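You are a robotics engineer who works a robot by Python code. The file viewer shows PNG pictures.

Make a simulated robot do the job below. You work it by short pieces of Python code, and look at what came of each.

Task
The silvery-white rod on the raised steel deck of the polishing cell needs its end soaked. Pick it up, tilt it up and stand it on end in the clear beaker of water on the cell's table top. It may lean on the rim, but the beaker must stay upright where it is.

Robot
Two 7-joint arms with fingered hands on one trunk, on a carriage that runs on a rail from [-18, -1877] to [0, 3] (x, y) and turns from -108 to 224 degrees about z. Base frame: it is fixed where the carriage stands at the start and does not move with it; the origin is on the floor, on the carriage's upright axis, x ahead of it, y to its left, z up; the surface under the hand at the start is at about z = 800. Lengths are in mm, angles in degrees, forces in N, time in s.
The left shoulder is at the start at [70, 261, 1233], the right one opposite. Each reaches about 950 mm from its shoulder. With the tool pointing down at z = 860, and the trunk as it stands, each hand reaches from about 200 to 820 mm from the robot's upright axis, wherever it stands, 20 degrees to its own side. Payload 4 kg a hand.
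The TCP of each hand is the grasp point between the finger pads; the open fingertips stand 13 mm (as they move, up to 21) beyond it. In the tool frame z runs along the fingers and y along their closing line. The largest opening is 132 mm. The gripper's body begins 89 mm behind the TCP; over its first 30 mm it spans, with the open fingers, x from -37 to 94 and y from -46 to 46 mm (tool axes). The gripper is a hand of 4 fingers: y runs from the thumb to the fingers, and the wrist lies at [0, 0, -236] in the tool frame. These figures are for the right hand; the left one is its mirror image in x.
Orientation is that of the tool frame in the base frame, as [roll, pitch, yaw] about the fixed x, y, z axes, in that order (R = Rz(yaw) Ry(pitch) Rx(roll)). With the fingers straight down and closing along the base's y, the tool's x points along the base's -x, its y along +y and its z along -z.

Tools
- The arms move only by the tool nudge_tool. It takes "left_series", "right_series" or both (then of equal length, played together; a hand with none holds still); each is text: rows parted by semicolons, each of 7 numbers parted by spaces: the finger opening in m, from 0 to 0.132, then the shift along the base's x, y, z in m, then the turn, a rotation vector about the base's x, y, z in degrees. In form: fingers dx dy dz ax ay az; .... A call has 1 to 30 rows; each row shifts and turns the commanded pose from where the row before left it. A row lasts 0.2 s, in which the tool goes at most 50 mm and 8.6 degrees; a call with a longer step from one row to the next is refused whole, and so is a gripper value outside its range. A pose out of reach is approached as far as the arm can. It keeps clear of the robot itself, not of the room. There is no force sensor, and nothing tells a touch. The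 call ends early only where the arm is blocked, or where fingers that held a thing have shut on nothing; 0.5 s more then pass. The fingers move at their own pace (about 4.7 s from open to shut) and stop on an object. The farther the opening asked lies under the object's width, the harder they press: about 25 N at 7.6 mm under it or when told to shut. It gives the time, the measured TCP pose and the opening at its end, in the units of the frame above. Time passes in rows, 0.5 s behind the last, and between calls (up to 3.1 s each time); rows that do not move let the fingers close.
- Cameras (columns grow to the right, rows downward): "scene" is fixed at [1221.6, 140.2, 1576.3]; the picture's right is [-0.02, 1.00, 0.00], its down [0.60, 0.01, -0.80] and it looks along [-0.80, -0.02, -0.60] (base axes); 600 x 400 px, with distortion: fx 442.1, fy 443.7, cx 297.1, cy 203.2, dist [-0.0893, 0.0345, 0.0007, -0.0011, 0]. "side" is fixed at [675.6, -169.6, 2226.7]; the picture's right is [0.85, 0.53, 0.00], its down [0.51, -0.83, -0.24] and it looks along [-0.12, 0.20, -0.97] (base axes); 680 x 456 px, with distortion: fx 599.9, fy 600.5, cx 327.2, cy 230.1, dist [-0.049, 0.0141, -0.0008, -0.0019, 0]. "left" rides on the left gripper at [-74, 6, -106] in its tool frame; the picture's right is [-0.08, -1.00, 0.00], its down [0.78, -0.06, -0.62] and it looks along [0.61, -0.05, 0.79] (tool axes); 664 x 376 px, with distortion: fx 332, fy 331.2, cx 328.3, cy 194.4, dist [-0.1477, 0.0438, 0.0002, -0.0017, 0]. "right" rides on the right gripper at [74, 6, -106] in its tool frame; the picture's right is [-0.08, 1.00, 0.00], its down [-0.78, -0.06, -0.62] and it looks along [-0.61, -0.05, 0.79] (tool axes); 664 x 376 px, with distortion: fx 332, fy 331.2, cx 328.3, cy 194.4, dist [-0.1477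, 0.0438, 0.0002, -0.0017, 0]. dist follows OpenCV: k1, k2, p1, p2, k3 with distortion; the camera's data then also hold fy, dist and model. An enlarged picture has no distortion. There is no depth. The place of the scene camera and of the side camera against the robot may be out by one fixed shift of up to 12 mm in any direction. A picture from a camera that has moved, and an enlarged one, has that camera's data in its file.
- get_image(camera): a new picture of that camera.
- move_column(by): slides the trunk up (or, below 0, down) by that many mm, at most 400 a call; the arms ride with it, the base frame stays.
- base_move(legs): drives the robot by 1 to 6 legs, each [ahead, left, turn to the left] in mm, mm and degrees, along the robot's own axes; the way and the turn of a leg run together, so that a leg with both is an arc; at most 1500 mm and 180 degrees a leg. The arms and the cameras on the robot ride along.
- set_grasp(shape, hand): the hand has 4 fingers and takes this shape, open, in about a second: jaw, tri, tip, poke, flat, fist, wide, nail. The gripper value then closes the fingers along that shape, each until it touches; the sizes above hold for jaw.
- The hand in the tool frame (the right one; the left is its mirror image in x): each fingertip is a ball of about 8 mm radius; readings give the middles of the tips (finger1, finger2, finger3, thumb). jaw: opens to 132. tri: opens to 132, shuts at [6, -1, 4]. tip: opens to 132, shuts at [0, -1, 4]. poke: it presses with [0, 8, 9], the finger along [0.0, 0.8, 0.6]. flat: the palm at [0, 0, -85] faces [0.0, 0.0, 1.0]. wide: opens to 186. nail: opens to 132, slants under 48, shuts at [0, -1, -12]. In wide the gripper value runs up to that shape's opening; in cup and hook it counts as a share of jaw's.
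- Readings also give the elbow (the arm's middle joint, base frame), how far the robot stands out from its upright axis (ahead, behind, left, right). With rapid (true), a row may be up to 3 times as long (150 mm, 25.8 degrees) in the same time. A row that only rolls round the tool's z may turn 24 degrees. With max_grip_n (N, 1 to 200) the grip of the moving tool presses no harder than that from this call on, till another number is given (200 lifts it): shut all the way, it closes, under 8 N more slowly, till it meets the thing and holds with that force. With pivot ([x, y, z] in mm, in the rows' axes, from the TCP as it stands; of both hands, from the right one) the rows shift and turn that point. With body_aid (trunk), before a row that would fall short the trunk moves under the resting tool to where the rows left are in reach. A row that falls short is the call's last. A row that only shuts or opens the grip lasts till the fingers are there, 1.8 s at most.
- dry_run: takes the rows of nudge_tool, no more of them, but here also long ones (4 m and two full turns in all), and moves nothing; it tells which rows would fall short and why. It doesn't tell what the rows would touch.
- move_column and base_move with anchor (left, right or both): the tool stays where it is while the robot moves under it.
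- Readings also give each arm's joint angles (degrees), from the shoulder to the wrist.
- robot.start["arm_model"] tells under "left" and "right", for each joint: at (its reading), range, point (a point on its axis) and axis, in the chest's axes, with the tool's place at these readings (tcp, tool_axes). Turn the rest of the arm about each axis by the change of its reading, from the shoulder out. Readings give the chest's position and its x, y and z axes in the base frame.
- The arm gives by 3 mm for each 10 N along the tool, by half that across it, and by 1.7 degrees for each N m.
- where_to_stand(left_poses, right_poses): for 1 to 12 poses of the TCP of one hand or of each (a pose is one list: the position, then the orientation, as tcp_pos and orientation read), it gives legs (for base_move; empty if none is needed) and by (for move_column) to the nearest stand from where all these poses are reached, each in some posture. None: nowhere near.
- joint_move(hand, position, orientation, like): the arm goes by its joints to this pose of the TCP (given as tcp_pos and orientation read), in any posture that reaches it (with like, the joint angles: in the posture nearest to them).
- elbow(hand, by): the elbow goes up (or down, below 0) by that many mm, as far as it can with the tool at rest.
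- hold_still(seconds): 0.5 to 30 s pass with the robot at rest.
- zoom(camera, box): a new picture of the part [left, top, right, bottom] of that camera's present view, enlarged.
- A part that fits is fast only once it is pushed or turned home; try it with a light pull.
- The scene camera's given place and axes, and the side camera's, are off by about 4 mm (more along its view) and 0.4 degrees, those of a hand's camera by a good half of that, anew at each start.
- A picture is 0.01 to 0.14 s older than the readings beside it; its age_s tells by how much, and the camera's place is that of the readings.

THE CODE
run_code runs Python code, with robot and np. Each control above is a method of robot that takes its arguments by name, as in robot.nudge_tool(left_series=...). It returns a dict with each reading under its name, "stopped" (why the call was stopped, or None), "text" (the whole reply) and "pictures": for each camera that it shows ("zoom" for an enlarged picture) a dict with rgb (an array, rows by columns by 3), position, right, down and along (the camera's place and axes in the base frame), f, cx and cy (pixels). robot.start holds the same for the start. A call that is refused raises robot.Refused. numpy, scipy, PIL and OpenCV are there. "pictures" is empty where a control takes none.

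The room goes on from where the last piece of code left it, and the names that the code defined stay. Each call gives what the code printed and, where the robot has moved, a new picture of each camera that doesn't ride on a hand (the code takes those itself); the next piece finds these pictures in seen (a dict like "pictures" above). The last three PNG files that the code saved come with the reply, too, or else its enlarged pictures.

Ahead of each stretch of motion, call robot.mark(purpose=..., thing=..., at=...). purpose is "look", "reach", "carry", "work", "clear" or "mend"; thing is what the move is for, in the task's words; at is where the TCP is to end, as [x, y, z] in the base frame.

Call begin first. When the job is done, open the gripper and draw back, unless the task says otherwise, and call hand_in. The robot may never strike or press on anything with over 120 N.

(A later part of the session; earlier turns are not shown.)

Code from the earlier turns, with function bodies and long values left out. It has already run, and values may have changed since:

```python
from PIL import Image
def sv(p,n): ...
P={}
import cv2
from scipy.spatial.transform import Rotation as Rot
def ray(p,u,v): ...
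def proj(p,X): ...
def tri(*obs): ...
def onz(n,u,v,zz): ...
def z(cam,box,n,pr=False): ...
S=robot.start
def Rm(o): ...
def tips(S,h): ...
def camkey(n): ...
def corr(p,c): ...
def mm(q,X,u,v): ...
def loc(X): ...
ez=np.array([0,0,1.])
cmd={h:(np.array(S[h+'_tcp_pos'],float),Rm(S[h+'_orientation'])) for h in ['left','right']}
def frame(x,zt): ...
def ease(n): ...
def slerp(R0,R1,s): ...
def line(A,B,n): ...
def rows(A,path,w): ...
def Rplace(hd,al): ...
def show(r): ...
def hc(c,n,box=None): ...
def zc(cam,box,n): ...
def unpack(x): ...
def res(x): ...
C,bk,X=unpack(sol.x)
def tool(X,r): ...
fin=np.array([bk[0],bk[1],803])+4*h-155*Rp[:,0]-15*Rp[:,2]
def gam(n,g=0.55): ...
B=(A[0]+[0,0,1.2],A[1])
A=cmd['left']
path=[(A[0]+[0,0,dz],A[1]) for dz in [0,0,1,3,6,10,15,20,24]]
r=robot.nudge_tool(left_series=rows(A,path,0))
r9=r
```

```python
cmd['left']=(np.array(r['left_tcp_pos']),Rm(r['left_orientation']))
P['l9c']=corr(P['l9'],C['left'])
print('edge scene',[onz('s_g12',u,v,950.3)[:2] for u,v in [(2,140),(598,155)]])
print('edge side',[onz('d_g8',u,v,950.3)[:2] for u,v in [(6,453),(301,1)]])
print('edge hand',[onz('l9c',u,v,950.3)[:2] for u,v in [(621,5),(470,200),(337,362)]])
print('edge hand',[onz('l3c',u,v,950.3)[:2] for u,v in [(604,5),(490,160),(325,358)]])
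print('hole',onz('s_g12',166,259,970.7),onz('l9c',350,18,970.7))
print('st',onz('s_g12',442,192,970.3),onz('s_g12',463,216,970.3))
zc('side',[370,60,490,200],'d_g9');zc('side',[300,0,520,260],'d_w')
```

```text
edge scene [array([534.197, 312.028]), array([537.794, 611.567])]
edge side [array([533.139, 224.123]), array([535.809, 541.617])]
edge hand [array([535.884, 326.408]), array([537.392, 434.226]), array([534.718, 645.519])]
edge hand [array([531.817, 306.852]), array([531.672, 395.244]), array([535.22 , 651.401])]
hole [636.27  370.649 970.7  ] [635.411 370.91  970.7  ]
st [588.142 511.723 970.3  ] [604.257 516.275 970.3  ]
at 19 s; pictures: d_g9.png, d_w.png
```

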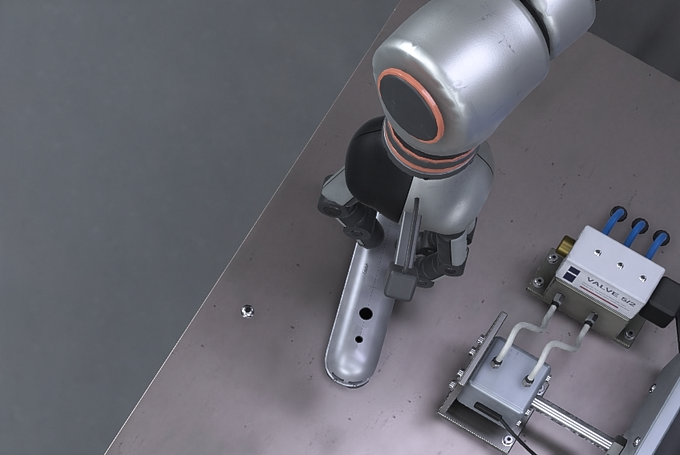

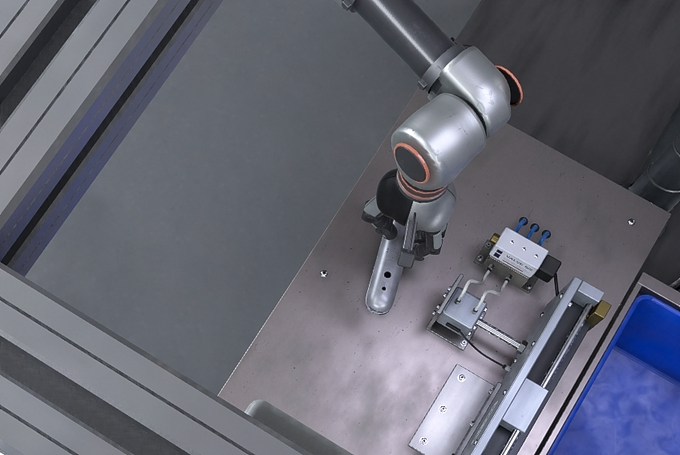

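```python
def hv(d): return np.array([np.cos(np.radians(d)),np.sin(np.radians(d)),0])
def Rx(d): return Rot.from_euler('x',d,degrees=True).as_matrix()
def Rz(d): return Rot.from_euler('z',d,degrees=True).as_matrix()
com0=np.array([636,370.7,0])+70*hv(105.6)
for H1 in [135,140]:
    L=(com0[0]-550)/(hv(105.6)[0]-hv(H1)[0]);piv=com0-L*hv(105.6);com1=piv+L*hv(H1)
    Rt0=frame(hv(105.6),-ez);Rt1=frame(hv(H1),-ez);Rs=Rt1@Rx(-90)
    gs=com1+48*hv(H1)-4*Rs[:,2]+[0,0,962]
    print(H1,L,com1,gs,Rs[:,1],Rs[:,2])
    for hd in [15,0,-15]:
        Rf=Rz(hd-(H1-90))@Rs@Rz(76)
        b=np.array([651,84,803.])
        f=b+168*Rf[:,0]
        path=[(com0+[0,0,967],Rt0),(com1+[0,0,967],Rt1),(com1+35*hv(H1)+[0,0,967],Rt1@Rx(-20)),(gs,Rt1@Rx(-60)),(gs,Rs),(gs+[0,0,50],Rs),(f+[0,0,170],Rf),(f,Rf),(f-80*Rf[:,2],Rf)]
        d=robot.dry_run(left_series=rows(cmd['left'],path,50));print(hd,Rf[:,0],d['text'].split('\n')[0])
```

```text
135 153.30354072917146 [550.    398.867   0.   ] [513.23 429.98 962.  ] [0. 0. 1.] [ 0.707  0.707 -0.   ]
15 [-0.063  0.234  0.97 ] left hand would fall short: row 5, 6, 7 (row 5: joint 3, 6 at its end (1 is at the shoulder); short by 2.0 mm and 9.0 degrees; another posture of the arm reaches the last pose; with body_aid the robot looks for a place from which the rows are in reach)
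0 [0.    0.242 0.97 ] left hand would fall short: row 5, 6, 7, 8, 9 (row 5: joint 3, 6 at its end (1 is at the shoulder); short by 2.0 mm and 9.0 degrees; another posture of the arm reaches the last pose; with body_aid the robot looks for a place from which the rows are in reach)
-15 [0.063 0.234 0.97 ] left hand would fall short: row 5, 6, 7, 8, 9 (row 5: joint 3, 6 at its end (1 is at the shoulder); short by 2.0 mm and 9.0 degrees; another posture of the arm reaches the last pose; with body_aid the robot looks for a place from which the rows are in reach)
140 135.12831494567484 [550.   394.83   0.  ] [510.659 422.619 962.   ] [0. 0. 1.] [ 0.643  0.766 -0.   ]
15 [-0.063  0.234  0.97 ] left hand would fall short: row 5, 6, 7 (row 5: joint 3, 6 at its end (1 is at the shoulder); short by 1.0 mm and 9.0 degrees; another posture of the arm reaches the last pose; with body_aid the robot looks for a place from which the rows are in reach)
0 [0.    0.242 0.97 ] left hand would fall short: row 5, 6, 7, 8, 9 (row 5: joint 3, 6 at its end (1 is at the shoulder); short by 1.0 mm and 9.0 degrees; another posture of the arm reaches the last pose; with body_aid the robot looks for a place from which the rows are in reach)
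-15 [0.063 0.234 0.97 ] left hand would fall short: row 5, 6, 7, 8, 9 (row 5: joint 3, 6 at its end (1 is at the shoulder); short by 1.0 mm and 9.0 degrees; another posture of the arm reaches the last pose; with body_aid the robot looks for a place from which the rows are in reach)
at 19 s; pictures: scene, side
```

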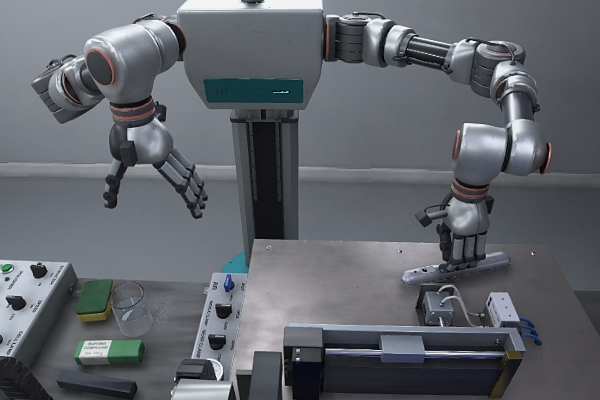

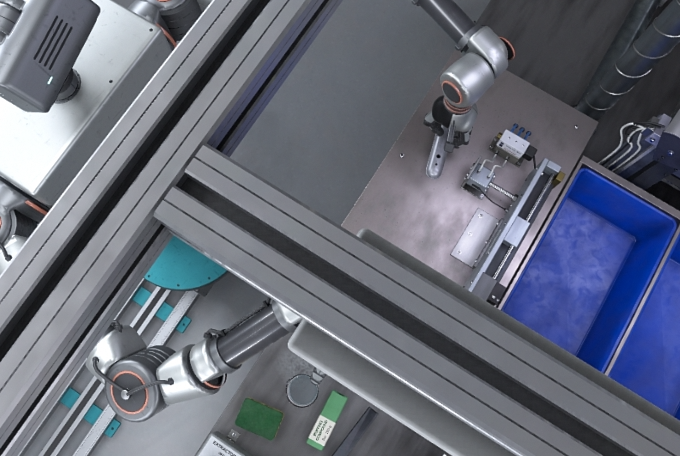

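```python
M=S['arm_model']['left'];q0=np.array(M['at']);PT=np.array(M['point']);AX=np.array(M['axis']);RG=np.array(M['range'])
def fk(q):
    R=np.eye(3);t=np.zeros(3);ps=[];axs=[]
    for i in range(7):
        ps.append(R@PT[i]+t);axs.append(R@AX[i])
        Ri=Rot.from_rotvec(AX[i]*np.radians(q[i]-q0[i])).as_matrix()
        t=R@(PT[i]-Ri@PT[i])+t;R=R@Ri
    return R@np.array(M['tcp'])+t,R@np.array(M['tool_axes']).T,np.array(ps),np.array(axs)
print(fk(r9['left_joint angles'])[0]+r9['chest position'],r9['left_tcp_pos'])
def ik(q,p,R,k=0.02):
    q=np.array(q,float)
    for it in range(12):
        x,Rx_,ps,axs=fk(q)
        e=np.r_[(p-x)/300,Rot.from_matrix(R@Rx_.T).as_rotvec()]
        J=np.vstack([np.cross(axs,x-ps).T/300,axs.T])
        Ji=J.T@np.linalg.inv(J@J.T+1e-5*np.eye(6))
        u=(q-RG.mean(1))/(np.diff(RG)[:,0]/2)
        dq=Ji@e+(np.eye(7)-Ji@J)@(-k*u**7*(it<3))
        q=np.clip(q+np.degrees(dq),RG[:,0],RG[:,1])
    return q,np.linalg.norm(e)
def sim(q,steps):
    prev=None
    for p,R,ch in steps:
        if prev is not None:
            worst=0;m6=999
            for s in np.linspace(0,1,20)[1:]:
                c=prev[2]+(ch-prev[2])*s
                q,e=ik(q,prev[0]+(p-prev[0])*s-c,slerp(prev[1],R,s));worst=max(worst,e);m6=min(m6,abs(q[5]))
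            ps=fk(q)[2]+ch
            print(p.round(),q.round(),'el',ps[3].round(),'wr',ps[5].round(),round(worst,3),round(m6))
        prev=(p,R,ch)
H1=136
L=(com0[0]-550)/(hv(105.6)[0]-hv(H1)[0]);piv=com0-L*hv(105.6);com1=piv+L*hv(H1)
Rt0=frame(hv(105.6),-ez);Rt1=frame(hv(H1),-ez);Rs=Rt1@Rx(-90);gs=com1+48*hv(H1)-4*Rs[:,2]+[0,0,962]
c0=np.array([0,0,1233.])
for sh in [320]:
  for hd in [15,0,-15]:
    print(sh,hd)
    c1=c0+[-3,-sh,0];Rf=Rz(hd-(H1-90))@Rs@Rz(76);f=np.array([648,-216,803.])+168*Rf[:,0]
    sim(r9['left_joint angles'],[(*cmd['left'],c0),(com1+[0,0,967],Rt1,c0),(com1+[0,0,967],Rt1,c1),(gs,Rs,c1),(gs+[0,0,50],Rs,c1),(f+[0,0,150],Rf,c1),(f,Rf,c1),(f-80*Rf[:,2],Rf,c1)])
for n in ['scene','side']: P[n]=corr(seen[n],C[n])
for zz in [0,900,1150,1300]: print(zz,[onz('side',u,455,zz)[:2].round() for u in [0,100,200,300]],[onz('scene',0,v,zz)[:2].round() for v in [100,200,300,399]])
zc('scene',[0,0,200,400],'s_left');hc('right','r1',[0,0,330,376])
```

```text
[623.981 420.064 986.626] [622.2, 421.9, 986.2]
320 15
[550. 398. 967.] [  93.   62.  -99.   89.  -89.   84. -107.] el [ 272.  576. 1238.] wr [ 550.  398. 1203.] 0.0 84
[550. 398. 967.] [  90.   66.  -97.   38.  -84.   85. -163.] el [ 245.  270. 1228.] wr [ 550.  398. 1203.] 0.0 84
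[513. 429. 962.] [  81.   88. -114.  115. -164.   79.  -60.] el [ 104.  313. 1214.] wr [321. 176. 996.] 0.855 52
[ 513.  429. 1012.] [  61.   93.  -87.  118. -164.   75.  -66.] el [  78.  315. 1229.] wr [ 325.  188. 1039.] 0.85 75
[ 637. -177. 1116.] [ 121.    1. -137.  115. -148.  100. -113.] el [ 397.  -73. 1407.] wr [ 409. -238. 1116.] 0.857 79
[ 637. -177.  966.] [ 101.   -5. -146.  103. -156.  105. -106.] el [ 435. -112. 1276.] wr [ 409. -238.  966.] 0.0 100
[ 560. -197.  966.] [ 100.  -13. -145.  111. -148.  115.  -98.] el [ 426. -157. 1271.] wr [ 332. -259.  966.] 0.007 106
320 0
[550. 398. 967.] [  93.   62.  -99.   89.  -89.   84. -107.] el [ 272.  576. 1238.] wr [ 550.  398. 1203.] 0.0 84
[550. 398. 967.] [  90.   66.  -97.   38.  -84.   85. -163.] el [ 245.  270. 1228.] wr [ 550.  398. 1203.] 0.0 84
[513. 429. 962.] [  81.   88. -114.  115. -164.   79.  -60.] el [ 104.  313. 1214.] wr [321. 176. 996.] 0.855 52
[ 513.  429. 1012.] [  61.   93.  -87.  118. -164.   75.  -66.] el [  78.  315. 1229.] wr [ 325.  188. 1039.] 0.85 75
[ 648. -175. 1116.] [ 126.    3. -146.  123. -163.   90. -106.] el [ 384.  -60. 1431.] wr [ 412. -175. 1116.] 0.981 79
[ 648. -175.  966.] [ 104.   -4. -147.  110. -164.   99. -100.] el [ 433. -101. 1297.] wr [ 398. -213.  981.] 0.157 91
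[ 568. -175.  966.] [ 102.   -6. -147.  122. -164.  113.  -97.] el [ 433. -118. 1284.] wr [ 322. -204.  978.] 0.154 100
320 -15
[550. 398. 967.] [  93.   62.  -99.   89.  -89.   84. -107.] el [ 272.  576. 1238.] wr [ 550.  398. 1203.] 0.0 84
[550. 398. 967.] [  90.   66.  -97.   38.  -84.   85. -163.] el [ 245.  270. 1228.] wr [ 550.  398. 1203.] 0.0 84
[513. 429. 962.] [  81.   88. -114.  115. -164.   79.  -60.] el [ 104.  313. 1214.] wr [321. 176. 996.] 0.855 52
[ 513.  429. 1012.] [  61.   93.  -87.  118. -164.   75.  -66.] el [  78.  315. 1229.] wr [ 325.  188. 1039.] 0.85 75
[ 659. -177. 1116.] [ 129.    5. -147.  127. -164.   83.  -98.] el [ 374.  -46. 1445.] wr [ 397. -156. 1128.] 1.104 78
[ 659. -177.  966.] [ 108.   -7. -147.  116. -164.   94.  -89.] el [ 425. -122. 1321.] wr [ 376. -217. 1002.] 0.438 84
[ 581. -156.  966.] [ 107.  -12. -147.  128. -164.  109.  -83.] el [ 420. -153. 1315.] wr [ 296. -204. 1006.] 0.455 95
0 [array([ -156., -1014.]), array([ 145., -820.]), array([ 444., -630.]), array([ 742., -442.])] [array([-2323., -2622.]), array([ -840., -1740.]), array([  -64., -1288.]), array([  415., -1015.])]
900 [array([ 181., -669.]), array([ 360., -554.]), array([ 538., -440.]), array([ 715., -329.])] [array([ -292., -1041.]), array([ 343., -663.]), array([ 675., -470.]), array([ 880., -352.])]
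1150 [array([ 274., -574.]), array([ 420., -480.]), array([ 564., -388.]), array([ 708., -297.])] [array([ 272., -601.]), array([ 672., -364.]), array([ 881., -242.]), array([1010., -168.])]
1300 [array([ 331., -516.]), array([ 456., -435.]), array([ 580., -356.]), array([ 703., -278.])] [array([ 611., -338.]), array([ 869., -184.]), array([1004., -106.]), array([1087.,  -58.])]
at 19 s; pictures: s_left.png, r1.png
```

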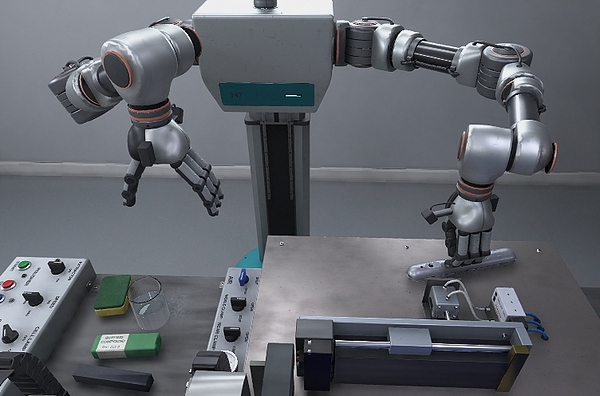

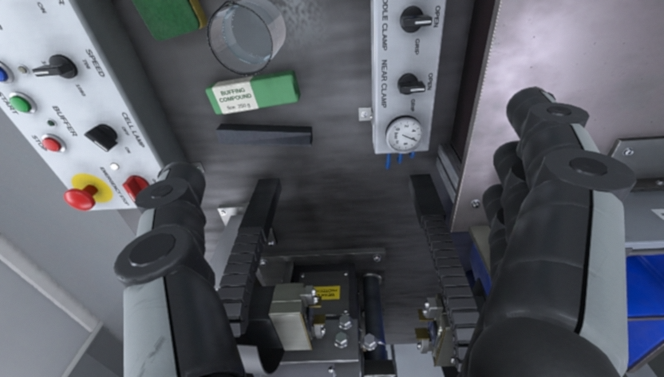

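```python
rng=np.random.default_rng(0)
def swivel(q):
    ps=fk(q)[2];s,e,w=ps[1],ps[3],ps[5];u=(w-s)/np.linalg.norm(w-s)
    dn=-ez-u*(-ez@u);dn/=np.linalg.norm(dn);lf=np.cross(u,dn)
    return np.degrees(np.arctan2((e-s)@lf,(e-s)@dn))
def sols(p,R,ch,n=150):
    out={}
    for i in range(n):
        q=rng.uniform(RG[:,0],RG[:,1])*0.8
        for j in range(2): q,e=ik(q,p-ch,R,k=0)
        if e<1e-3:
            sw=swivel(q)
            if -30<sw<130: out[(np.sign(q[5]),int(round(sw/20)))]=(sw,q)
    for k in sorted(out):
        sw,q=out[k];print('  sw',round(sw),q.round(),'el',(fk(q)[2][3]+ch).round())
Rf=Rz(0-(H1-90))@Rs@Rz(76);f=np.array([648,-216,803.])+168*Rf[:,0]
for sh in [0,320]:
    print('side',sh);sols(gs,Rs,c0+[0,-sh,0])
print('final');sols(f,Rf,c0+[0,-320,0])
print('side, low trunk');sols(gs,Rs,c0+[0,0,-200])
```

```text
side 0
  sw -18 [ -9. -15.   9. 113. -87. -34.  71.] el [ 41. 172. 871.]
  sw -1 [-11.  -0.  -2. 113. -80. -49.  74.] el [ 32. 257. 861.]
  sw 28 [ -7.  24. -21. 113. -69. -74.  82.] el [ 57. 399. 886.]
  sw 46 [ -0.  37. -36. 114. -61. -89.  90.] el [ 95. 471. 925.]
  sw 56 [  7.  44. -48. 115. -55. -97.  95.] el [124. 505. 955.]
  sw 79 [  32.   55.  -82.  117.  -41. -113.  111.] el [ 199.  549. 1032.]
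  sw -17 [ -11.  -15.   16.  134.  128.   34. -146.] el [ 29. 172. 872.]
  sw 18 [ -11.   15.   -4.  134.  122.   65. -124.] el [ 31. 353. 873.]
  sw 50 [  -0.   40.  -25.  134.  127.   92. -109.] el [ 96. 489. 938.]
  sw 71 [ 18.  53. -48. 133. 135. 107. -97.] el [ 164.  544. 1007.]
side 320
  sw -23 [ 20.  -2.  53. 103.  10. -26. -26.] el [215. -45. 889.]
  sw 7 [  3.  12.  35.  94. -35. -18.  42.] el [113.  38. 874.]
  sw 22 [ -4.  20.  29.  91. -50. -21.  69.] el [ 74.  85. 888.]
  sw 35 [ -9.  28.  23.  91. -55. -26.  84.] el [ 46. 128. 910.]
  sw 66 [-20.  49.   8.  91. -54. -43. 109.] el [ 19. 225. 995.]
  sw 75 [-22.  56.   3.  91. -52. -49. 116.] el [  22.  250. 1028.]
  sw 98 [-23.  73. -14.  92. -44. -61. 131.] el [  53.  295. 1113.]
  sw 115 [  3.  84. -51.  93. -37. -69. 142.] el [  92.  309. 1171.]
  sw -13 [  15.    2.   64.   91. -129.   22.  118.] el [182. -18. 879.]
  sw 6 [   4.   11.   54.   95. -150.   18.  154.] el [115.  35. 874.]
  sw 57 [ -18.   41.   29.  106.  153.   38. -112.] el [ 13. 198. 967.]
  sw 91 [-26.  66.  12. 107. 149.  57. -80.] el [  33.  284. 1089.]
  sw 116 [-10.  84. -21. 106. 153.  69. -60.] el [  90.  310. 1179.]
final
  sw -18 [ -1. -14. -15. 103. -52. -19. -39.] el [  92. -155.  872.]
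  sw 19 [  8.  13. -37. 102. -62. -40.  -2.] el [149.   7. 874.]
  sw 45 [ 24.  28. -60. 102. -56. -58.  14.] el [220.  94. 927.]
  sw 60 [ 35.  34. -76. 103. -51. -67.  23.] el [264. 124. 971.]
  sw 86 [  60.   36. -109.  105.  -39.  -82.   40.] el [ 343.  136. 1067.]
  sw 92 [  65.   35. -115.  105.  -37.  -85.   44.] el [ 357.  131. 1088.]
  sw -22 [  -2.  -18.    5.  109. -162.   17.   69.] el [  88. -171.  877.]
  sw 13 [  4.   8. -17. 118. 151.  36. 138.] el [129. -13. 867.]
  sw 43 [ 19.  27. -41. 119. 143.  56. 166.] el [206.  93. 920.]
  sw 76 [  48.   38.  -77.  119.  146.   77. -169.] el [ 310.  144. 1030.]
  sw 115 [  83.   28. -119.  116.  161.   94. -141.] el [ 407.   92. 1177.]
side, low trunk
  sw -26 [ 14. -23.   4. 133. -59. -52.  13.] el [186. 118. 708.]
  sw 1 [ 12.   2.  -9. 133. -58. -73.  31.] el [179. 267. 675.]
  sw 30 [ 16.  27. -24. 134. -51. -94.  49.] el [190. 419. 716.]
  sw 35 [ 18.  32. -28. 135. -50. -98.  53.] el [194. 443. 731.]
  sw 54 [  27.   47.  -44.  136.  -41. -111.   68.] el [213. 520. 804.]
at 19 s; pictures: none, as the robot has not moved
```

```python
def jpath(qa,qb,ch,n=11,pr=True):
    pa=fk(qa)[0]+ch;pb=fk(qb)[0]+ch;u=(pb-pa)/np.linalg.norm(pb-pa);dev=[];zs=[]
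    for s in np.linspace(0,1,n):
        q=qa+(qb-qa)*s;p,R,ps,_=fk(q);p=p+ch
        t=np.clip((p-pa)@u,0,np.linalg.norm(pb-pa));dev.append(np.linalg.norm(p-pa-t*u));zs.append(p[2])
        if pr: print(round(s,1),p.round(),R[:,2].round(2),'wr',(ps[5]+ch).round(),'el',(ps[3]+ch).round(),round(dev[-1]))
    return max(dev),min(zs)-min(pa[2],pb[2])
qa,e=ik([93,62,-99,89,-89,84,-107],com1+[-30,0,1040]-c0,Rt1,k=0);print(qa,e)
for zz,back in [(0,80),(60,80),(120,80)]:
  for like in [[-11,0,-2,113,-80,-49,74],[-7,24,-21,113,-69,-74,82],[7,44,-48,115,-55,-97,95]]:
    qb,e=ik(like,gs-back*Rs[:,2]+[0,0,zz]-c0,Rs,k=0);print(zz,qb.round(),round(e,4),jpath(qa,qb,c0,pr=(zz==0)))
```

```text
[  99.931   65.92   -96.378   95.278  -85.73    92.308 -104.781] 6.687343141518198e-15
0.0 [ 520.  398. 1040.] [-0.  0. -1.] wr [ 520.  398. 1276.] el [ 248.  588. 1261.] 0
0.1 [ 555.  283. 1006.] [ 0.12 -0.2  -0.97] wr [ 526.  331. 1236.] el [ 289.  564. 1227.] 120
0.2 [562. 159. 991.] [ 0.18 -0.47 -0.86] wr [ 519.  271. 1195.] el [ 318.  535. 1177.] 236
0.3 [ 550.   47. 1005.] [ 0.21 -0.73 -0.65] wr [ 501.  220. 1158.] el [ 331.  502. 1118.] 340
0.4 [ 535.  -33. 1047.] [ 0.25 -0.91 -0.34] wr [ 477.  181. 1128.] el [ 325.  467. 1053.] 420
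0.5 [ 534.  -65. 1104.] [ 0.35 -0.94  0.01] wr [ 451.  156. 1102.] el [299. 430. 990.] 463
0.6 [ 551.  -43. 1151.] [ 0.53 -0.79  0.3 ] wr [ 426.  145. 1079.] el [255. 390. 935.] 455
0.7 [ 576.   30. 1163.] [ 0.74 -0.49  0.46] wr [ 401.  146. 1055.] el [196. 350. 892.] 392
0.8 [ 586.  139. 1128.] [ 0.9  -0.08  0.43] wr [ 373.  157. 1027.] el [125. 309. 866.] 282
0.9 [ 552.  260. 1052.] [0.9  0.35 0.24] wr [339. 177. 995.] el [ 49. 268. 860.] 142
1.0 [457. 371. 962.] [0.69 0.72 0.  ] wr [293. 201. 962.] el [-26. 226. 873.] 0
0 [-20.  -5.  -9. 119. -90. -52.  78.] 0.0 (np.float64(463.26873457080046), np.float64(-1.1368683772161603e-13))
0.0 [ 520.  398. 1040.] [-0.  0. -1.] wr [ 520.  398. 1276.] el [ 248.  588. 1261.] 0
0.1 [ 556.  297. 1004.] [ 0.14 -0.23 -0.96] wr [ 523.  350. 1231.] el [ 277.  573. 1229.] 109
0.2 [571. 191. 988.] [ 0.23 -0.49 -0.84] wr [ 516.  305. 1187.] el [ 296.  555. 1187.] 211
0.3 [572.  97. 997.] [ 0.3  -0.72 -0.63] wr [ 500.  267. 1145.] el [ 305.  535. 1138.] 298
0.4 [ 569.   32. 1028.] [ 0.38 -0.86 -0.34] wr [ 478.  235. 1107.] el [ 301.  515. 1085.] 362
0.5 [ 571.    6. 1068.] [ 0.51 -0.86 -0.03] wr [ 452.  210. 1075.] el [ 283.  493. 1031.] 393
0.6 [ 581.   26. 1101.] [ 0.67 -0.71  0.23] wr [ 423.  193. 1048.] el [251. 470. 981.] 382
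0.7 [ 591.   87. 1109.] [ 0.84 -0.41  0.36] wr [ 393.  185. 1024.] el [207. 446. 938.] 327
0.8 [ 584.  177. 1084.] [ 0.94 -0.03  0.35] wr [ 362.  183. 1002.] el [151. 421. 905.] 234
0.9 [ 543.  278. 1029.] [0.9  0.38 0.2 ] wr [329. 189. 981.] el [ 88. 396. 885.] 120
1.0 [457. 371. 962.] [0.69 0.72 0.  ] wr [293. 201. 962.] el [ 19. 370. 879.] 0
0 [-13.  19. -27. 119. -78. -79.  81.] 0.0 (np.float64(392.9928949130608), np.float64(1.1368683772161603e-13))
0.0 [ 520.  398. 1040.] [-0.  0. -1.] wr [ 520.  398. 1276.] el [ 248.  588. 1261.] 0
0.1 [ 557.  308. 1004.] [ 0.16 -0.24 -0.96] wr [ 519.  365. 1230.] el [ 266.  580. 1233.] 100
0.2 [579. 218. 990.] [ 0.29 -0.49 -0.82] wr [ 511.  334. 1185.] el [ 278.  570. 1200.] 189
0.3 [590. 143. 999.] [ 0.4  -0.69 -0.6 ] wr [ 496.  306. 1142.] el [ 283.  560. 1164.] 262
0.4 [ 596.   93. 1024.] [ 0.51 -0.79 -0.33] wr [ 476.  281. 1102.] el [ 282.  550. 1125.] 311
0.5 [ 603.   78. 1053.] [ 0.64 -0.76 -0.06] wr [ 451.  259. 1067.] el [ 272.  538. 1085.] 330
0.6 [ 608.   99. 1075.] [ 0.79 -0.59  0.16] wr [ 422.  240. 1037.] el [ 255.  527. 1046.] 313
0.7 [ 606.  151. 1077.] [ 0.91 -0.31  0.27] wr [ 391.  225. 1012.] el [ 229.  515. 1009.] 264
0.8 [ 586.  224. 1054.] [0.96 0.04 0.27] wr [359. 213. 991.] el [196. 503. 977.] 187
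0.9 [ 538.  302. 1012.] [0.9  0.41 0.16] wr [326. 205. 975.] el [156. 490. 950.] 96
1.0 [457. 371. 962.] [0.69 0.72 0.  ] wr [293. 201. 962.] el [110. 477. 931.] 0
0 [   4.   39.  -53.  120.  -64. -105.   91.] 0.0 (np.float64(329.6010944108426), np.float64(0.0))
60 [-16.  -7. -10. 127. -83. -54.  62.] 0.0 (np.float64(472.2392680124011), np.float64(-22.05636284345769))
60 [ -9.  18. -28. 127. -74. -82.  69.] 0.0 (np.float64(402.23334142084747), np.float64(-23.704520397651777))
60 [   8.   39.  -52.  128.  -63. -108.   81.] 0.0 (np.float64(341.95995864993745), np.float64(-19.544051622984057))
120 [-10. -11. -12. 134. -77. -56.  46.] 0.0 (np.float64(482.3236225706961), np.float64(-27.076114058908047))
120 [ -2.  16. -28. 134. -71. -85.  56.] 0.0 (np.float64(410.6333496008979), np.float64(-26.865409713997792))
120 [  14.   38.  -51.  135.  -61. -111.   70.] 0.0 (np.float64(349.13566391036744), np.float64(-24.521569880763536))
at 19 s; pictures: none, as the robot has not moved
```

```python
from scipy.interpolate import PchipInterpolator
def Rhpr(hd,pit,rol):
    # tool z: heading hd, pit degrees below level; rol=0: fingers on the left, -90: fingers beneath
    h=hv(hd);p=np.radians(pit);zt=np.cos(p)*h-np.sin(p)*ez;y=hv(hd+90)
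    return np.stack([np.cross(y,zt),y,zt],1)@Rz(rol)
Rs=Rhpr(H1-90,4,-90);print(Rs, Rhpr(H1-180,90,0)-Rt1)
gs=com1+71*hv(H1)-3*Rs[:,2]+[0,0,960]
def flip(p0,p1,pm,hm,n=22):
    ts=[0,.15,.45,.75,1]
    hd=PchipInterpolator(ts,[H1-180,H1-180,hm,(hm+H1-90)/2+5,H1-90]);pit=PchipInterpolator(ts,[90,84,30,6,4]);rol=PchipInterpolator(ts,[0,-2,-30,-68,-90])
    pos=PchipInterpolator(ts,np.array([p0,p0+[-5,5,50],pm,(pm+p1)/2+[-15,0,-5],p1]))
    return [(pos(t),Rhpr(hd(t),pit(t),rol(t))) for t in np.arange(1,n+1)/n]
p0=com1+[0,0,967];p1=gs-70*Rs[:,2]
for pm,hm in [([500,400,1050],-40),([500,400,1050],-55),([500,450,1050],-30),([520,380,1050],-20)]:
    fl=flip(p0,p1,np.array(pm,float),hm,20)
    Rf=Rhpr(10,0,-14);f=np.array([651,104,803.])-191*Rf[:,0]
    path=[(com0+[0,0,967],Rt0),(p0,Rt1)]+fl+[(gs,Rs),(gs+[0,0,50],Rs),(f+[0,0,140],Rf),(f,Rf),(f-80*Rf[:,2],Rf)]
    d=robot.dry_run(left_series=rows(cmd['left'],path,50));print(pm,hm,d['text'].split('\n')[0])
print(d.keys())
```

```text
[[ 0.719 -0.048  0.693]
 [-0.695 -0.05   0.718]
 [-0.    -0.998 -0.07 ]] [[ 0.  0.  0.]
 [ 0. -0. -0.]
 [-0.  0.  0.]]
[500, 400, 1050] -40 every row is in reach
[500, 400, 1050] -55 left hand would fall short: row 20, 21, 22, 23, 24, 25, 26, 27 (row 20: the arm would meet the robot's body; short by 8.0 mm and 10.0 degrees; another posture of the arm reaches the last pose; with body_aid the robot looks for a place from which the rows are in reach)
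[500, 450, 1050] -30 every row is in reach
[520, 380, 1050] -20 left hand would fall short: row 14, 15, 16, 17, 18, 19, 20, 21, 22, 23, 24, 25, 26, 27 (row 14: joint 3, 4, 5 at its end (1 is at the shoulder); short by 4.0 mm and 4.0 degrees; another posture of the arm reaches the last pose; with body_aid the robot looks for a place from which the rows are in reach)
dict_keys(['stopped', 'text', 'left hand would fall short', 'left fingertips at the last pose, as now bent (base frame)', 'pictures'])
at 19 s; pictures: scene, side
```

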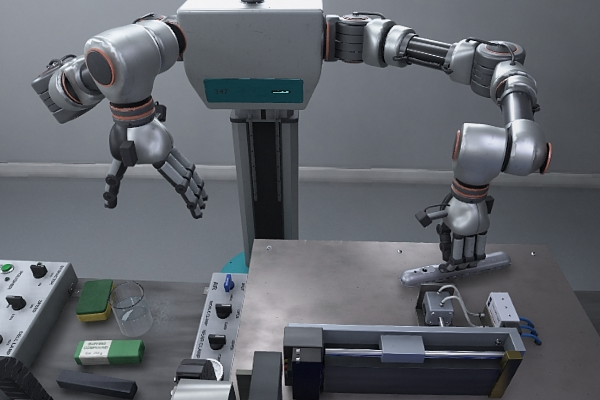

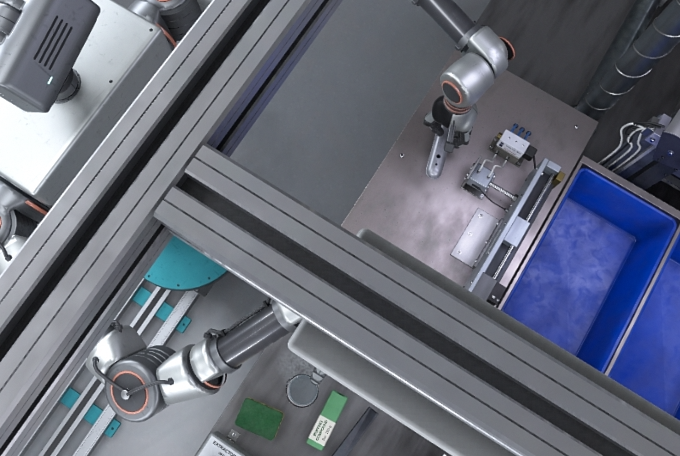

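```python
A=cmd['left']
def pushpose(hd,off,zz=967.8):
    return (piv+L*hv(hd)+off*hv(hd-90)+[0,0,zz],frame(hv(hd),-ez)@Rx(-1.5))
B=pushpose(105.6,0.5);E=pushpose(H1,-7.5)
robot.mark(purpose='mend',thing='silvery-white rod',at=[float(v) for v in E[0].round(1)])
path=[]
for s,zz in zip([.05,.18,.38,.6,.8,.94,1,1,1,1],[989,991,991,990,988,984.5,979.5,974,970,968]):
    p=A[0]+(B[0]-A[0])*s;p[2]=zz;path.append((p,slerp(A[1],B[1],s)))
path.append(pushpose(105.6,-2));path.append(pushpose(105.6,-5))
for s in ease(13): path.append(pushpose(105.6+(H1-105.6)*s,-7.5))
r=robot.nudge_tool(left_series=rows(A,path,48));cmd['left']=path[-1];show(r);print(tips(r,'left'),r['chest axes']);r10=r
hc('left','l10');gam('l10',.7);zc('scene',[365,205,505,295],'s_h1');zc('side',[350,70,490,200],'d_h1')
```

```text
stopped None
time 24.6
left_tcp_pos [546.8, 393.2, 967.1]
left_orientation [178.2, -0.1, 135.9]
left_width 47.4
left_fingertips [[-22.3, 32.3, 5.5], [-0.2, 32.4, 6.1], [22.8, 33.1, 4.7], [-0.3, -32.7, 3.8]]
left_joint angles [92.7, 62.4, -97.8, 91.7, -90.7, 84.2, -104.8]
left_elbow [270.3, 576.7, 1236.5]
right_tcp_pos [661.8, -103.5, 1143.1]
right_elbow [435.3, -326.7, 1241.0]
chest position [0.3, -1.5, 1231.7]
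[[585.396 400.995 962.578]
 [569.607 416.46  962.02 ]
 [553.548 432.935 963.482]
 [524.347 369.612 962.274]] [[1.0, 0.0, 0.0], [0.0, 1.0, 0.0], [0.0, 0.0, 1.0]]
at 25 s; pictures: scene, side, l10.png, s_h1.png, d_h1.png
```

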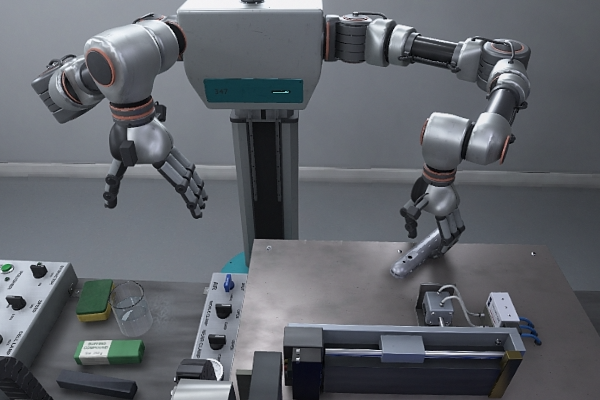

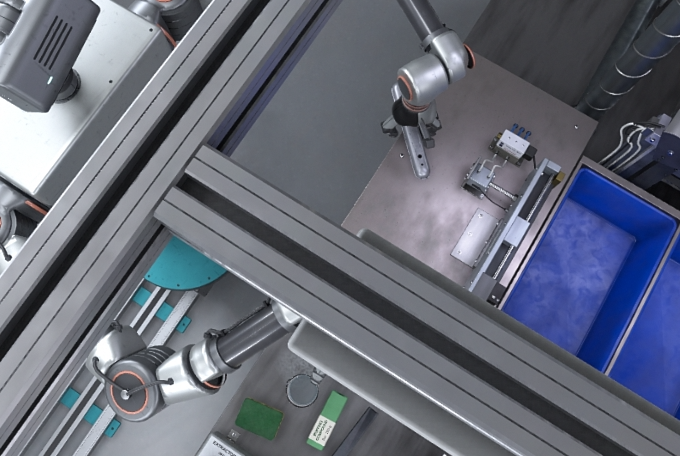

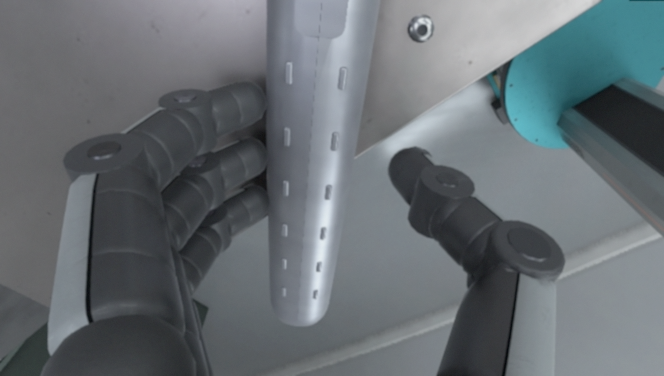

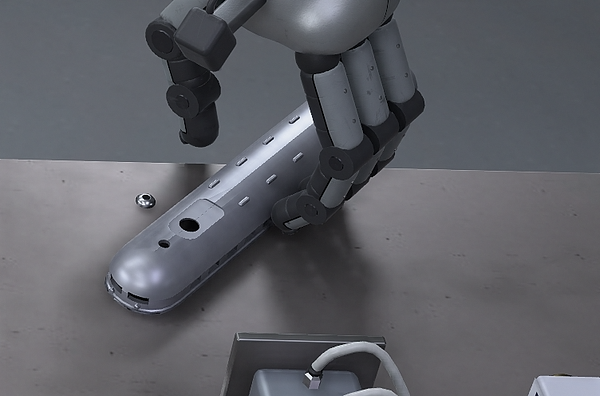

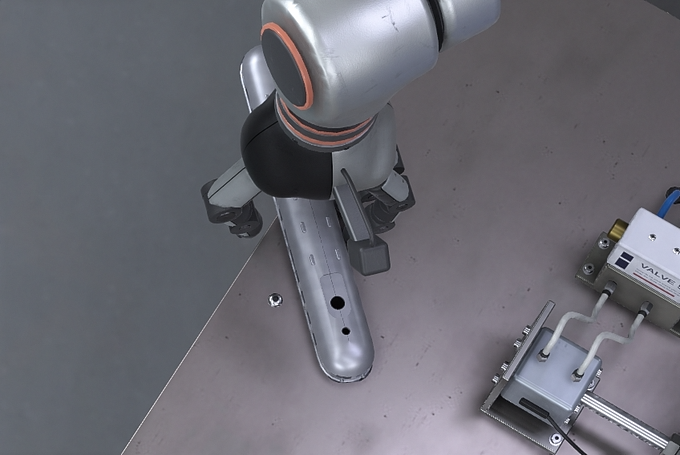

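```python
P['l10c']=corr(P['l10'],C['left'])
Hh=tri(('s_h1',189,225),('d_h1',338,302.5));print(Hh,onz('s_h1',189,225,970.7),onz('d_h1',338,302.5,970.7))
m1=(onz('l10c',343,78,970.3)+onz('l10c',289,73,970.3))/2;m2=(onz('l10c',315.5,294,970.3)+onz('l10c',284,292,970.3))/2
print(m1,m2,np.degrees(np.arctan2(*(m2-m1)[1::-1])))
m3=(onz('s_h1',213,184,970.3)+onz('s_h1',243,201,970.3))/2;m4=(onz('s_h1',268,140,970.3)+onz('s_h1',298,157,970.3))/2;print(m3,m4,np.degrees(np.arctan2(*(m4-m3)[1::-1])))
print(onz('d_h1',270,96,970.3),onz('d_h1',311,259,970.3))
hole=onz('d_h1',338,302.5,970.7);com2=hole+70*hv(136);com2[2]=0;print(com2,com1)
A=cmd['left']
gs=com2+70*hv(H1)-3.5*Rs[:,2]+[0,0,960];p1=gs-70*hv(H1-90)
def flip2(A,p1,pm,hm,n=28):
    ts=[0,.1,.17,.45,.75,1]
    def pc(v):
        v=np.array(v,float);return PchipInterpolator([-1]+ts+[2],np.concatenate([v[:1],v,v[-1:]]))
    hd=pc([H1-180,H1-180,H1-180,hm,(hm+H1-90)/2+7,H1-90]);pit=pc([90,88,79,27,6,4]);rol=pc([0,0,-3,-30,-68,-90])
    p0=A[0]
    pos=pc([p0,p0+[0,0,35],p0+[-6,8,60],pm,(pm+p1)/2+[-15,0,-3],p1])
    return [(pos(t),Rhpr(hd(t),pit(t),rol(t))@Rx(-1.5*max(0,1-t*4))) for t in np.arange(1,n+1)/n]
def steps(A,path):
    a_=np.array([[float(x) for x in s.split()] for s in rows(A,path,0).split(';')]);return np.linalg.norm(a_[:,1:4],axis=1).max()*1000,np.linalg.norm(a_[:,4:],axis=1).max()
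for pm,hm in [([500,400,1050],-40),([500,430,1050],-36),([500,450,1050],-30),([500,450,1050],-38)]:
    fl=flip2(A,p1,np.array(pm,float),hm,25)
    Rf=Rhpr(10,0,-14);f=np.array([651,104,803.])-190*Rf[:,0]
    path=fl+[(gs,Rs),(gs+[0,0,50],Rs),(f+[0,0,140],Rf),(f,Rf),(f-80*Rf[:,2],Rf)]
    d=robot.dry_run(left_series=rows(A,path,56));print(pm,hm,steps(A,flip2(A,p1,np.array(pm,float),hm,30)),d['text'].split('\n')[0])
```

```text
(array([599.973, 349.43 , 970.456]), [0.3, 0.3]) [600.352 349.062 970.7  ] [599.964 349.623 970.7  ]
[577.722 372.282 970.3  ] [496.563 454.71  970.3  ] 134.55567768498972
[577.07  371.873 970.3  ] [544.581 405.235 970.3  ] 134.2398857776335
[490.632 450.418 970.3  ] [570.483 366.249 970.3  ]
[549.61  398.249   0.   ] [550.    398.077   0.   ]
[500, 400, 1050] -40 (np.float64(14.31), np.float64(9.401352721816155)) every row is in reach
[500, 430, 1050] -36 (np.float64(14.31), np.float64(8.984274149868758)) every row is in reach
[500, 450, 1050] -30 (np.float64(14.31), np.float64(8.800706392102851)) every row is in reach
[500, 450, 1050] -38 (np.float64(14.31), np.float64(9.188283027856729)) every row is in reach
at 25 s; pictures: scene, side
```

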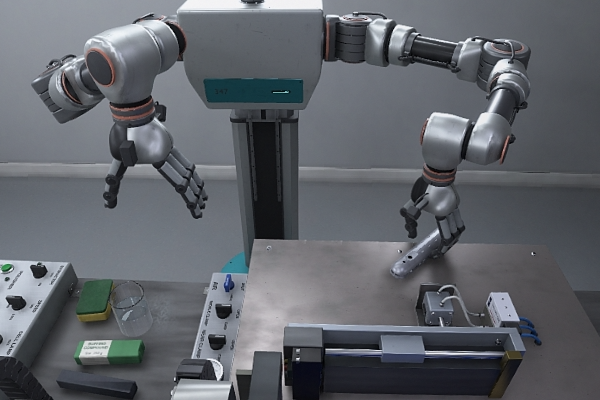

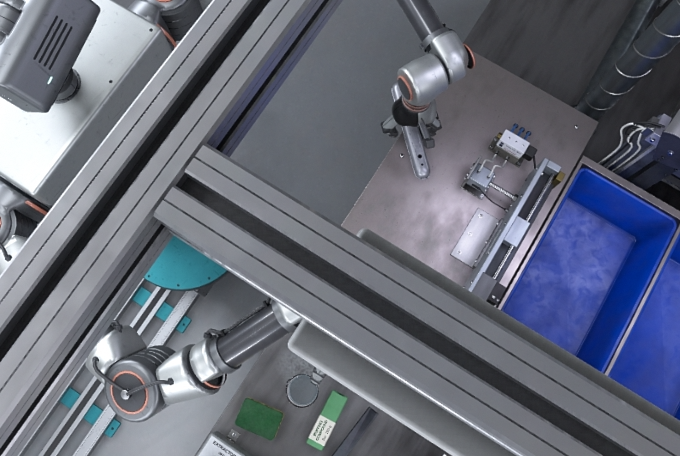

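```python
HR=134.5;com2=np.array([600,349.4,0])+70*hv(HR)
Rs=Rhpr(HR-90,4,-90);gs=com2+68*hv(HR)-3.5*Rs[:,2]+[0,0,960];p1=gs-65*hv(HR-90);print(gs,p1)
def flip3(A,p1,pm,hm,pq,n=30):
    ts=[0,.1,.17,.45,.75,1]
    def pc(v):
        v=np.array(v,float);return PchipInterpolator([-1]+ts+[2],np.concatenate([v[:1],v,v[-1:]]))
    hd=pc([H1-180,H1-180,H1-180,hm,(hm+HR-90)/2+7,HR-90]);pit=pc([90,88,79,27,6,4]);rol=pc([0,0,-3,-30,-68,-90])
    p0=A[0];pos=pc([p0,p0+[-1,-1,35],p0+[-6,8,60],pm,pq,p1])
    F=lambda t:(pos(t),Rhpr(hd(t),pit(t),rol(t))@Rx(-1.5*max(0,1-t*4)))
    tt=np.linspace(0,1,301);Q=[F(t) for t in tt]
    c=[0]
    for u,v in zip(Q[:-1],Q[1:]):
        c.append(c[-1]+((Rot.from_matrix(v[1]@u[1].T).magnitude()*57.3/8)**4+(np.linalg.norm(v[0]-u[0])/22)**4+0.045**4)**.25)
    return [F(t) for t in np.interp(np.arange(1,n+1)/n*c[-1],c,tt)]
HP=np.array([[x,y,zz] for x in [-23,0,23] for y,zz in [(37,5),(53,-12),(57,-48),(30,-85)]]+[[0,y,zz] for y,zz in [(-38,4),(-50,-15),(-60,-45),(-35,-85)]]+[[x,y,zz] for x in [-84,28] for y in [-35,35] for zz in [-98,-130]],float)
def clear(pose):
    X=pose[0]+HP@pose[1].T
    c=com2+[0,0,955];t=np.clip((X-c)@hv(HR),-103,103);dr=np.linalg.norm(X-c-t[:,None]*hv(HR),axis=1).min()-17.5-12
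    dd=np.hypot(np.maximum(535-X[:,0],0),np.maximum(X[:,2]-950.3,0)).min()-12
    return round(dr),round(dd)
fl=flip3(A,p1,np.array([500,440,1060.]),-35,np.array([455,415,1025.]))
print(steps(A,fl));print([clear(p) for p in fl],clear((gs,Rs)))
print(robot.dry_run(left_series=rows(A,fl,56))['text'])
```

```text
[500.784 445.381 960.244] [454.423 399.822 960.244]
(np.float64(18.355004767092815), np.float64(6.906812434111702))
[(6, 15), (19, 33), (32, 48), (40, 57), (43, 60), (45, 63), (47, 64), (47, 65), (47, 66), (46, 67), (45, 67), (43, 68), (40, 69), (36, 69), (30, 70), (26, 71), (24, 72), (24, 74), (26, 75), (28, 75), (29, 76), (31, 75), (29, 73), (26, 70), (23, 66), (23, 61), (26, 58), (31, 55), (39, 53), (44, 51)] (3, 4)
every row is in reach
left fingertips at the last pose, as now bent (base frame): [[441.0, 418.0, 928.0], [458.0, 402.0, 928.0], [473.0, 385.0, 928.0], [460.0, 404.0, 993.0]]
at 25 s; pictures: scene, side
```

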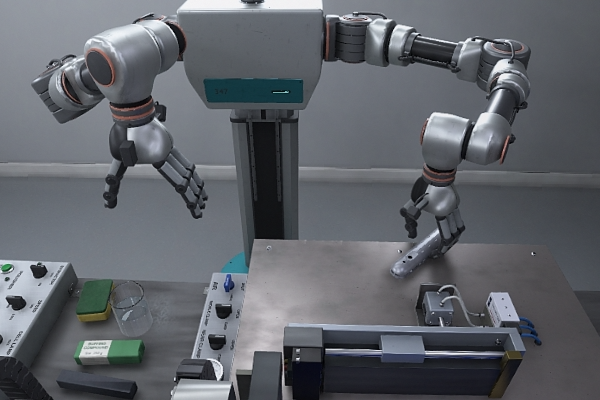

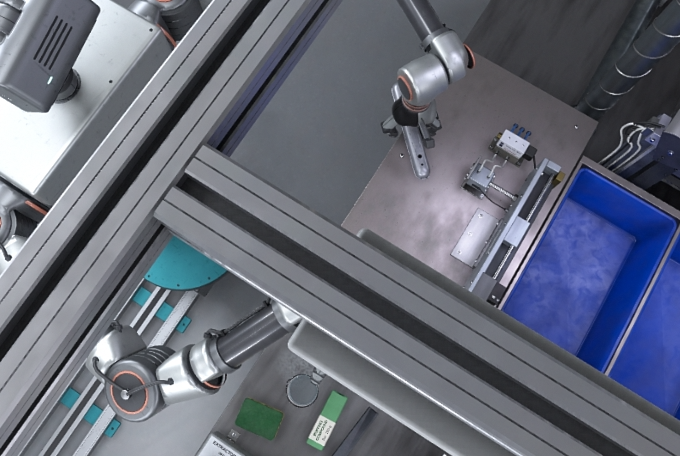

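```python
gs=com2+70*hv(HR)-3.5*Rs[:,2]+[0,0,960];p1=gs-65*hv(HR-90)
fl=flip3(A,p1,np.array([500,440,1072.]),-35,np.array([452,412,1036.]))
print(steps(A,fl),[clear(p)[0] for p in fl])
d=robot.dry_run(left_series=rows(A,fl,56));print(d['text'])
if d['text'].startswith('every row'):
    robot.mark(purpose='reach',thing='silvery-white rod',at=[float(v) for v in gs.round(1)])
    r=robot.nudge_tool(left_series=rows(A,fl,56));cmd['left']=fl[-1];show(r);r11=r
    hc('left','l11');gam('l11',.7);zc('scene',[330,170,490,295],'s_h2');zc('side',[320,60,470,200],'d_h2')
```

```text
(np.float64(18.444931553139465), np.float64(6.9325927328814)) [6, 19, 32, 40, 45, 49, 52, 53, 55, 55, 55, 54, 52, 48, 42, 38, 35, 35, 37, 40, 40, 42, 40, 36, 31, 28, 28, 32, 39, 44]
every row is in reach
left fingertips at the last pose, as now bent (base frame): [[440.0, 420.0, 928.0], [457.0, 404.0, 928.0], [472.0, 387.0, 928.0], [459.0, 405.0, 993.0]]
stopped None
time 31.1
left_tcp_pos [452.0, 400.8, 959.9]
left_orientation [-94.0, 0.1, -45.5]
left_width 54.9
left_fingertips [[-23.2, 35.7, 5.1], [0.3, 36.5, 6.3], [23.1, 35.7, 4.9], [0.4, -36.7, 3.9]]
left_joint angles [17.8, 53.3, -72.8, 125.9, -48.9, -114.7, -76.5]
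left_elbow [154.8, 540.7, 1000.4]
right_tcp_pos [661.5, -103.3, 1143.4]
right_elbow [435.3, -326.7, 1241.0]
chest position [-1.5, -0.8, 1232.3]
at 31 s; pictures: scene, side, l11.png, s_h2.png, d_h2.png
```

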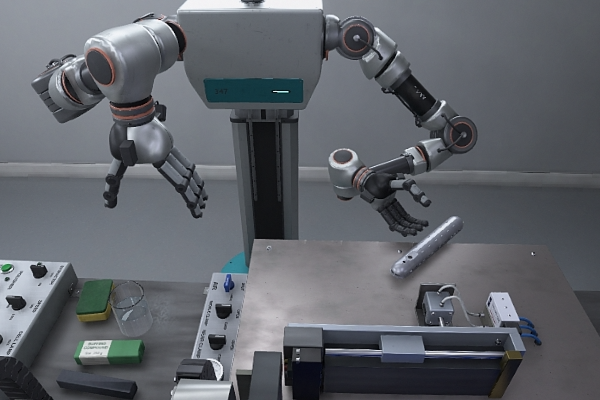

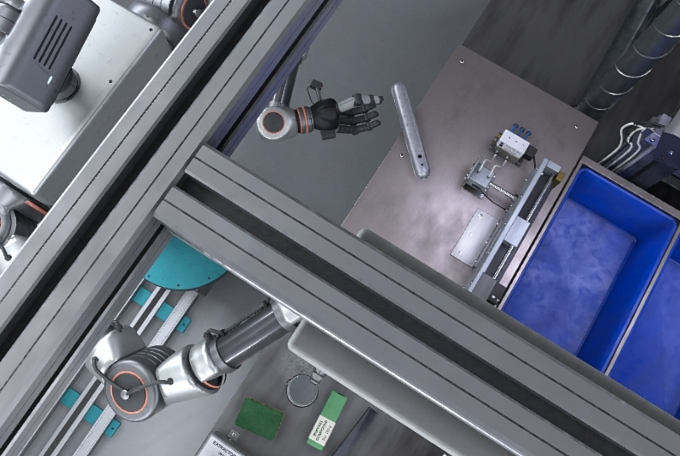

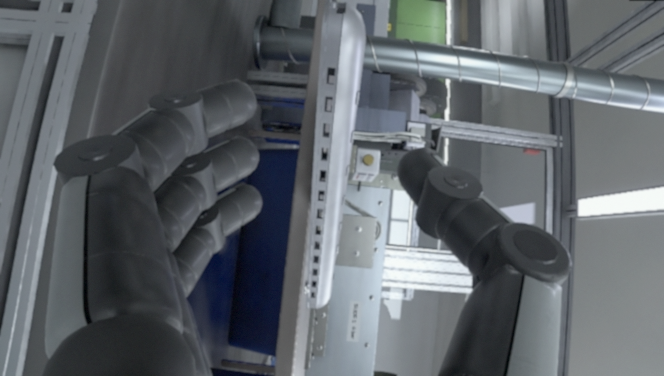

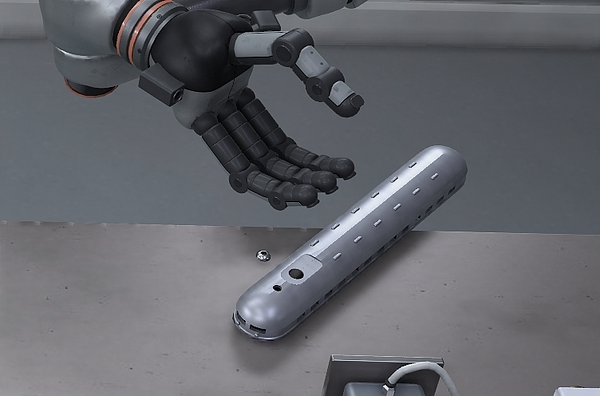

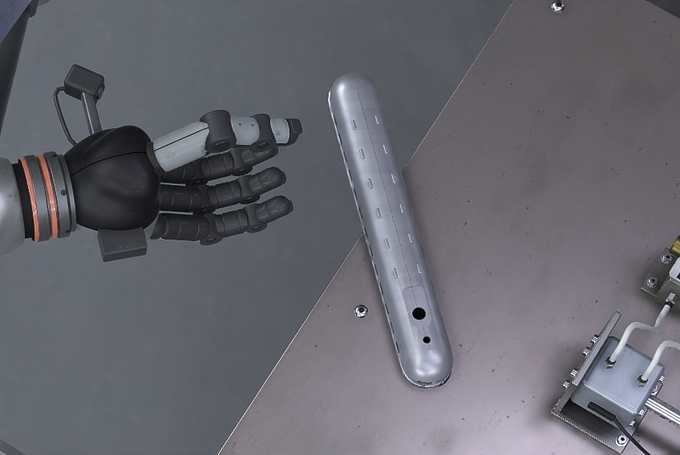

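```python
P['l11c']=corr(P['l11'],np.zeros(6))
s1=tri(('s_h2',413,164),('d_h2',354,125));s2=tri(('s_h2',434,176),('d_h2',378,119));hh=tri(('s_h2',296,273),('d_h2',419,313.5));print(s1,s2,hh)
sm=(s1[0]+s2[0])/2;print(tool(sm,r),tool(hh[0],r),np.degrees(np.arctan2(*(sm-hh[0])[1::-1])))
T=tips(r,'left');print(T)
def ov(n,T,extra=[]):
    im=np.clip((np.ascontiguousarray(P[n]['rgb'])/255.)**0.6*255,0,255).astype(np.uint8)
    for X,(u,v) in zip(T,proj(P[n],T) if len(T) else []):
        cv2.circle(im,(int(round(u)),int(round(v))),int(8.5*P[n]['f']/((X-P[n]['position'])@P[n]['along'])),(255,0,0),1)
    for X in extra:
        u,v=proj(P[n],X)[0];cv2.circle(im,(int(round(u)),int(round(v))),1,(0,255,0),-1)
    Image.fromarray(im).save(n+'.png')
ex=[com2+s*hv(HR)+[0,0,971.5] for s in range(-100,101,10)]+[com2+s*hv(HR)-17.5*hv(HR-90)+[0,0,950.3] for s in range(-100,101,10)]
zc('scene',[385,180,475,245],'s_h3');zc('side',[350,75,430,135],'d_h3');hc('left','l11z',[170,0,490,320])
for n in ['s_h3','d_h3','l11z']: ov(n,T,ex)
```

```text
(array([490.815, 447.775, 971.077]), [0.8, 0.8]) (array([502.827, 459.83 , 971.009]), [0.0, 0.0]) (array([599.877, 349.152, 971.077]), [0.1, 0.1])
[ -6.408 -15.926  68.173] [140.466 -16.227  68.307] 134.56020603751912
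[[437.547 419.213 923.972]
 [454.832 403.252 923.049]
 [469.857 386.049 923.905]
 [456.926 404.991 996.238]]
at 31 s; pictures: s_h3.png, d_h3.png, l11z.png
```

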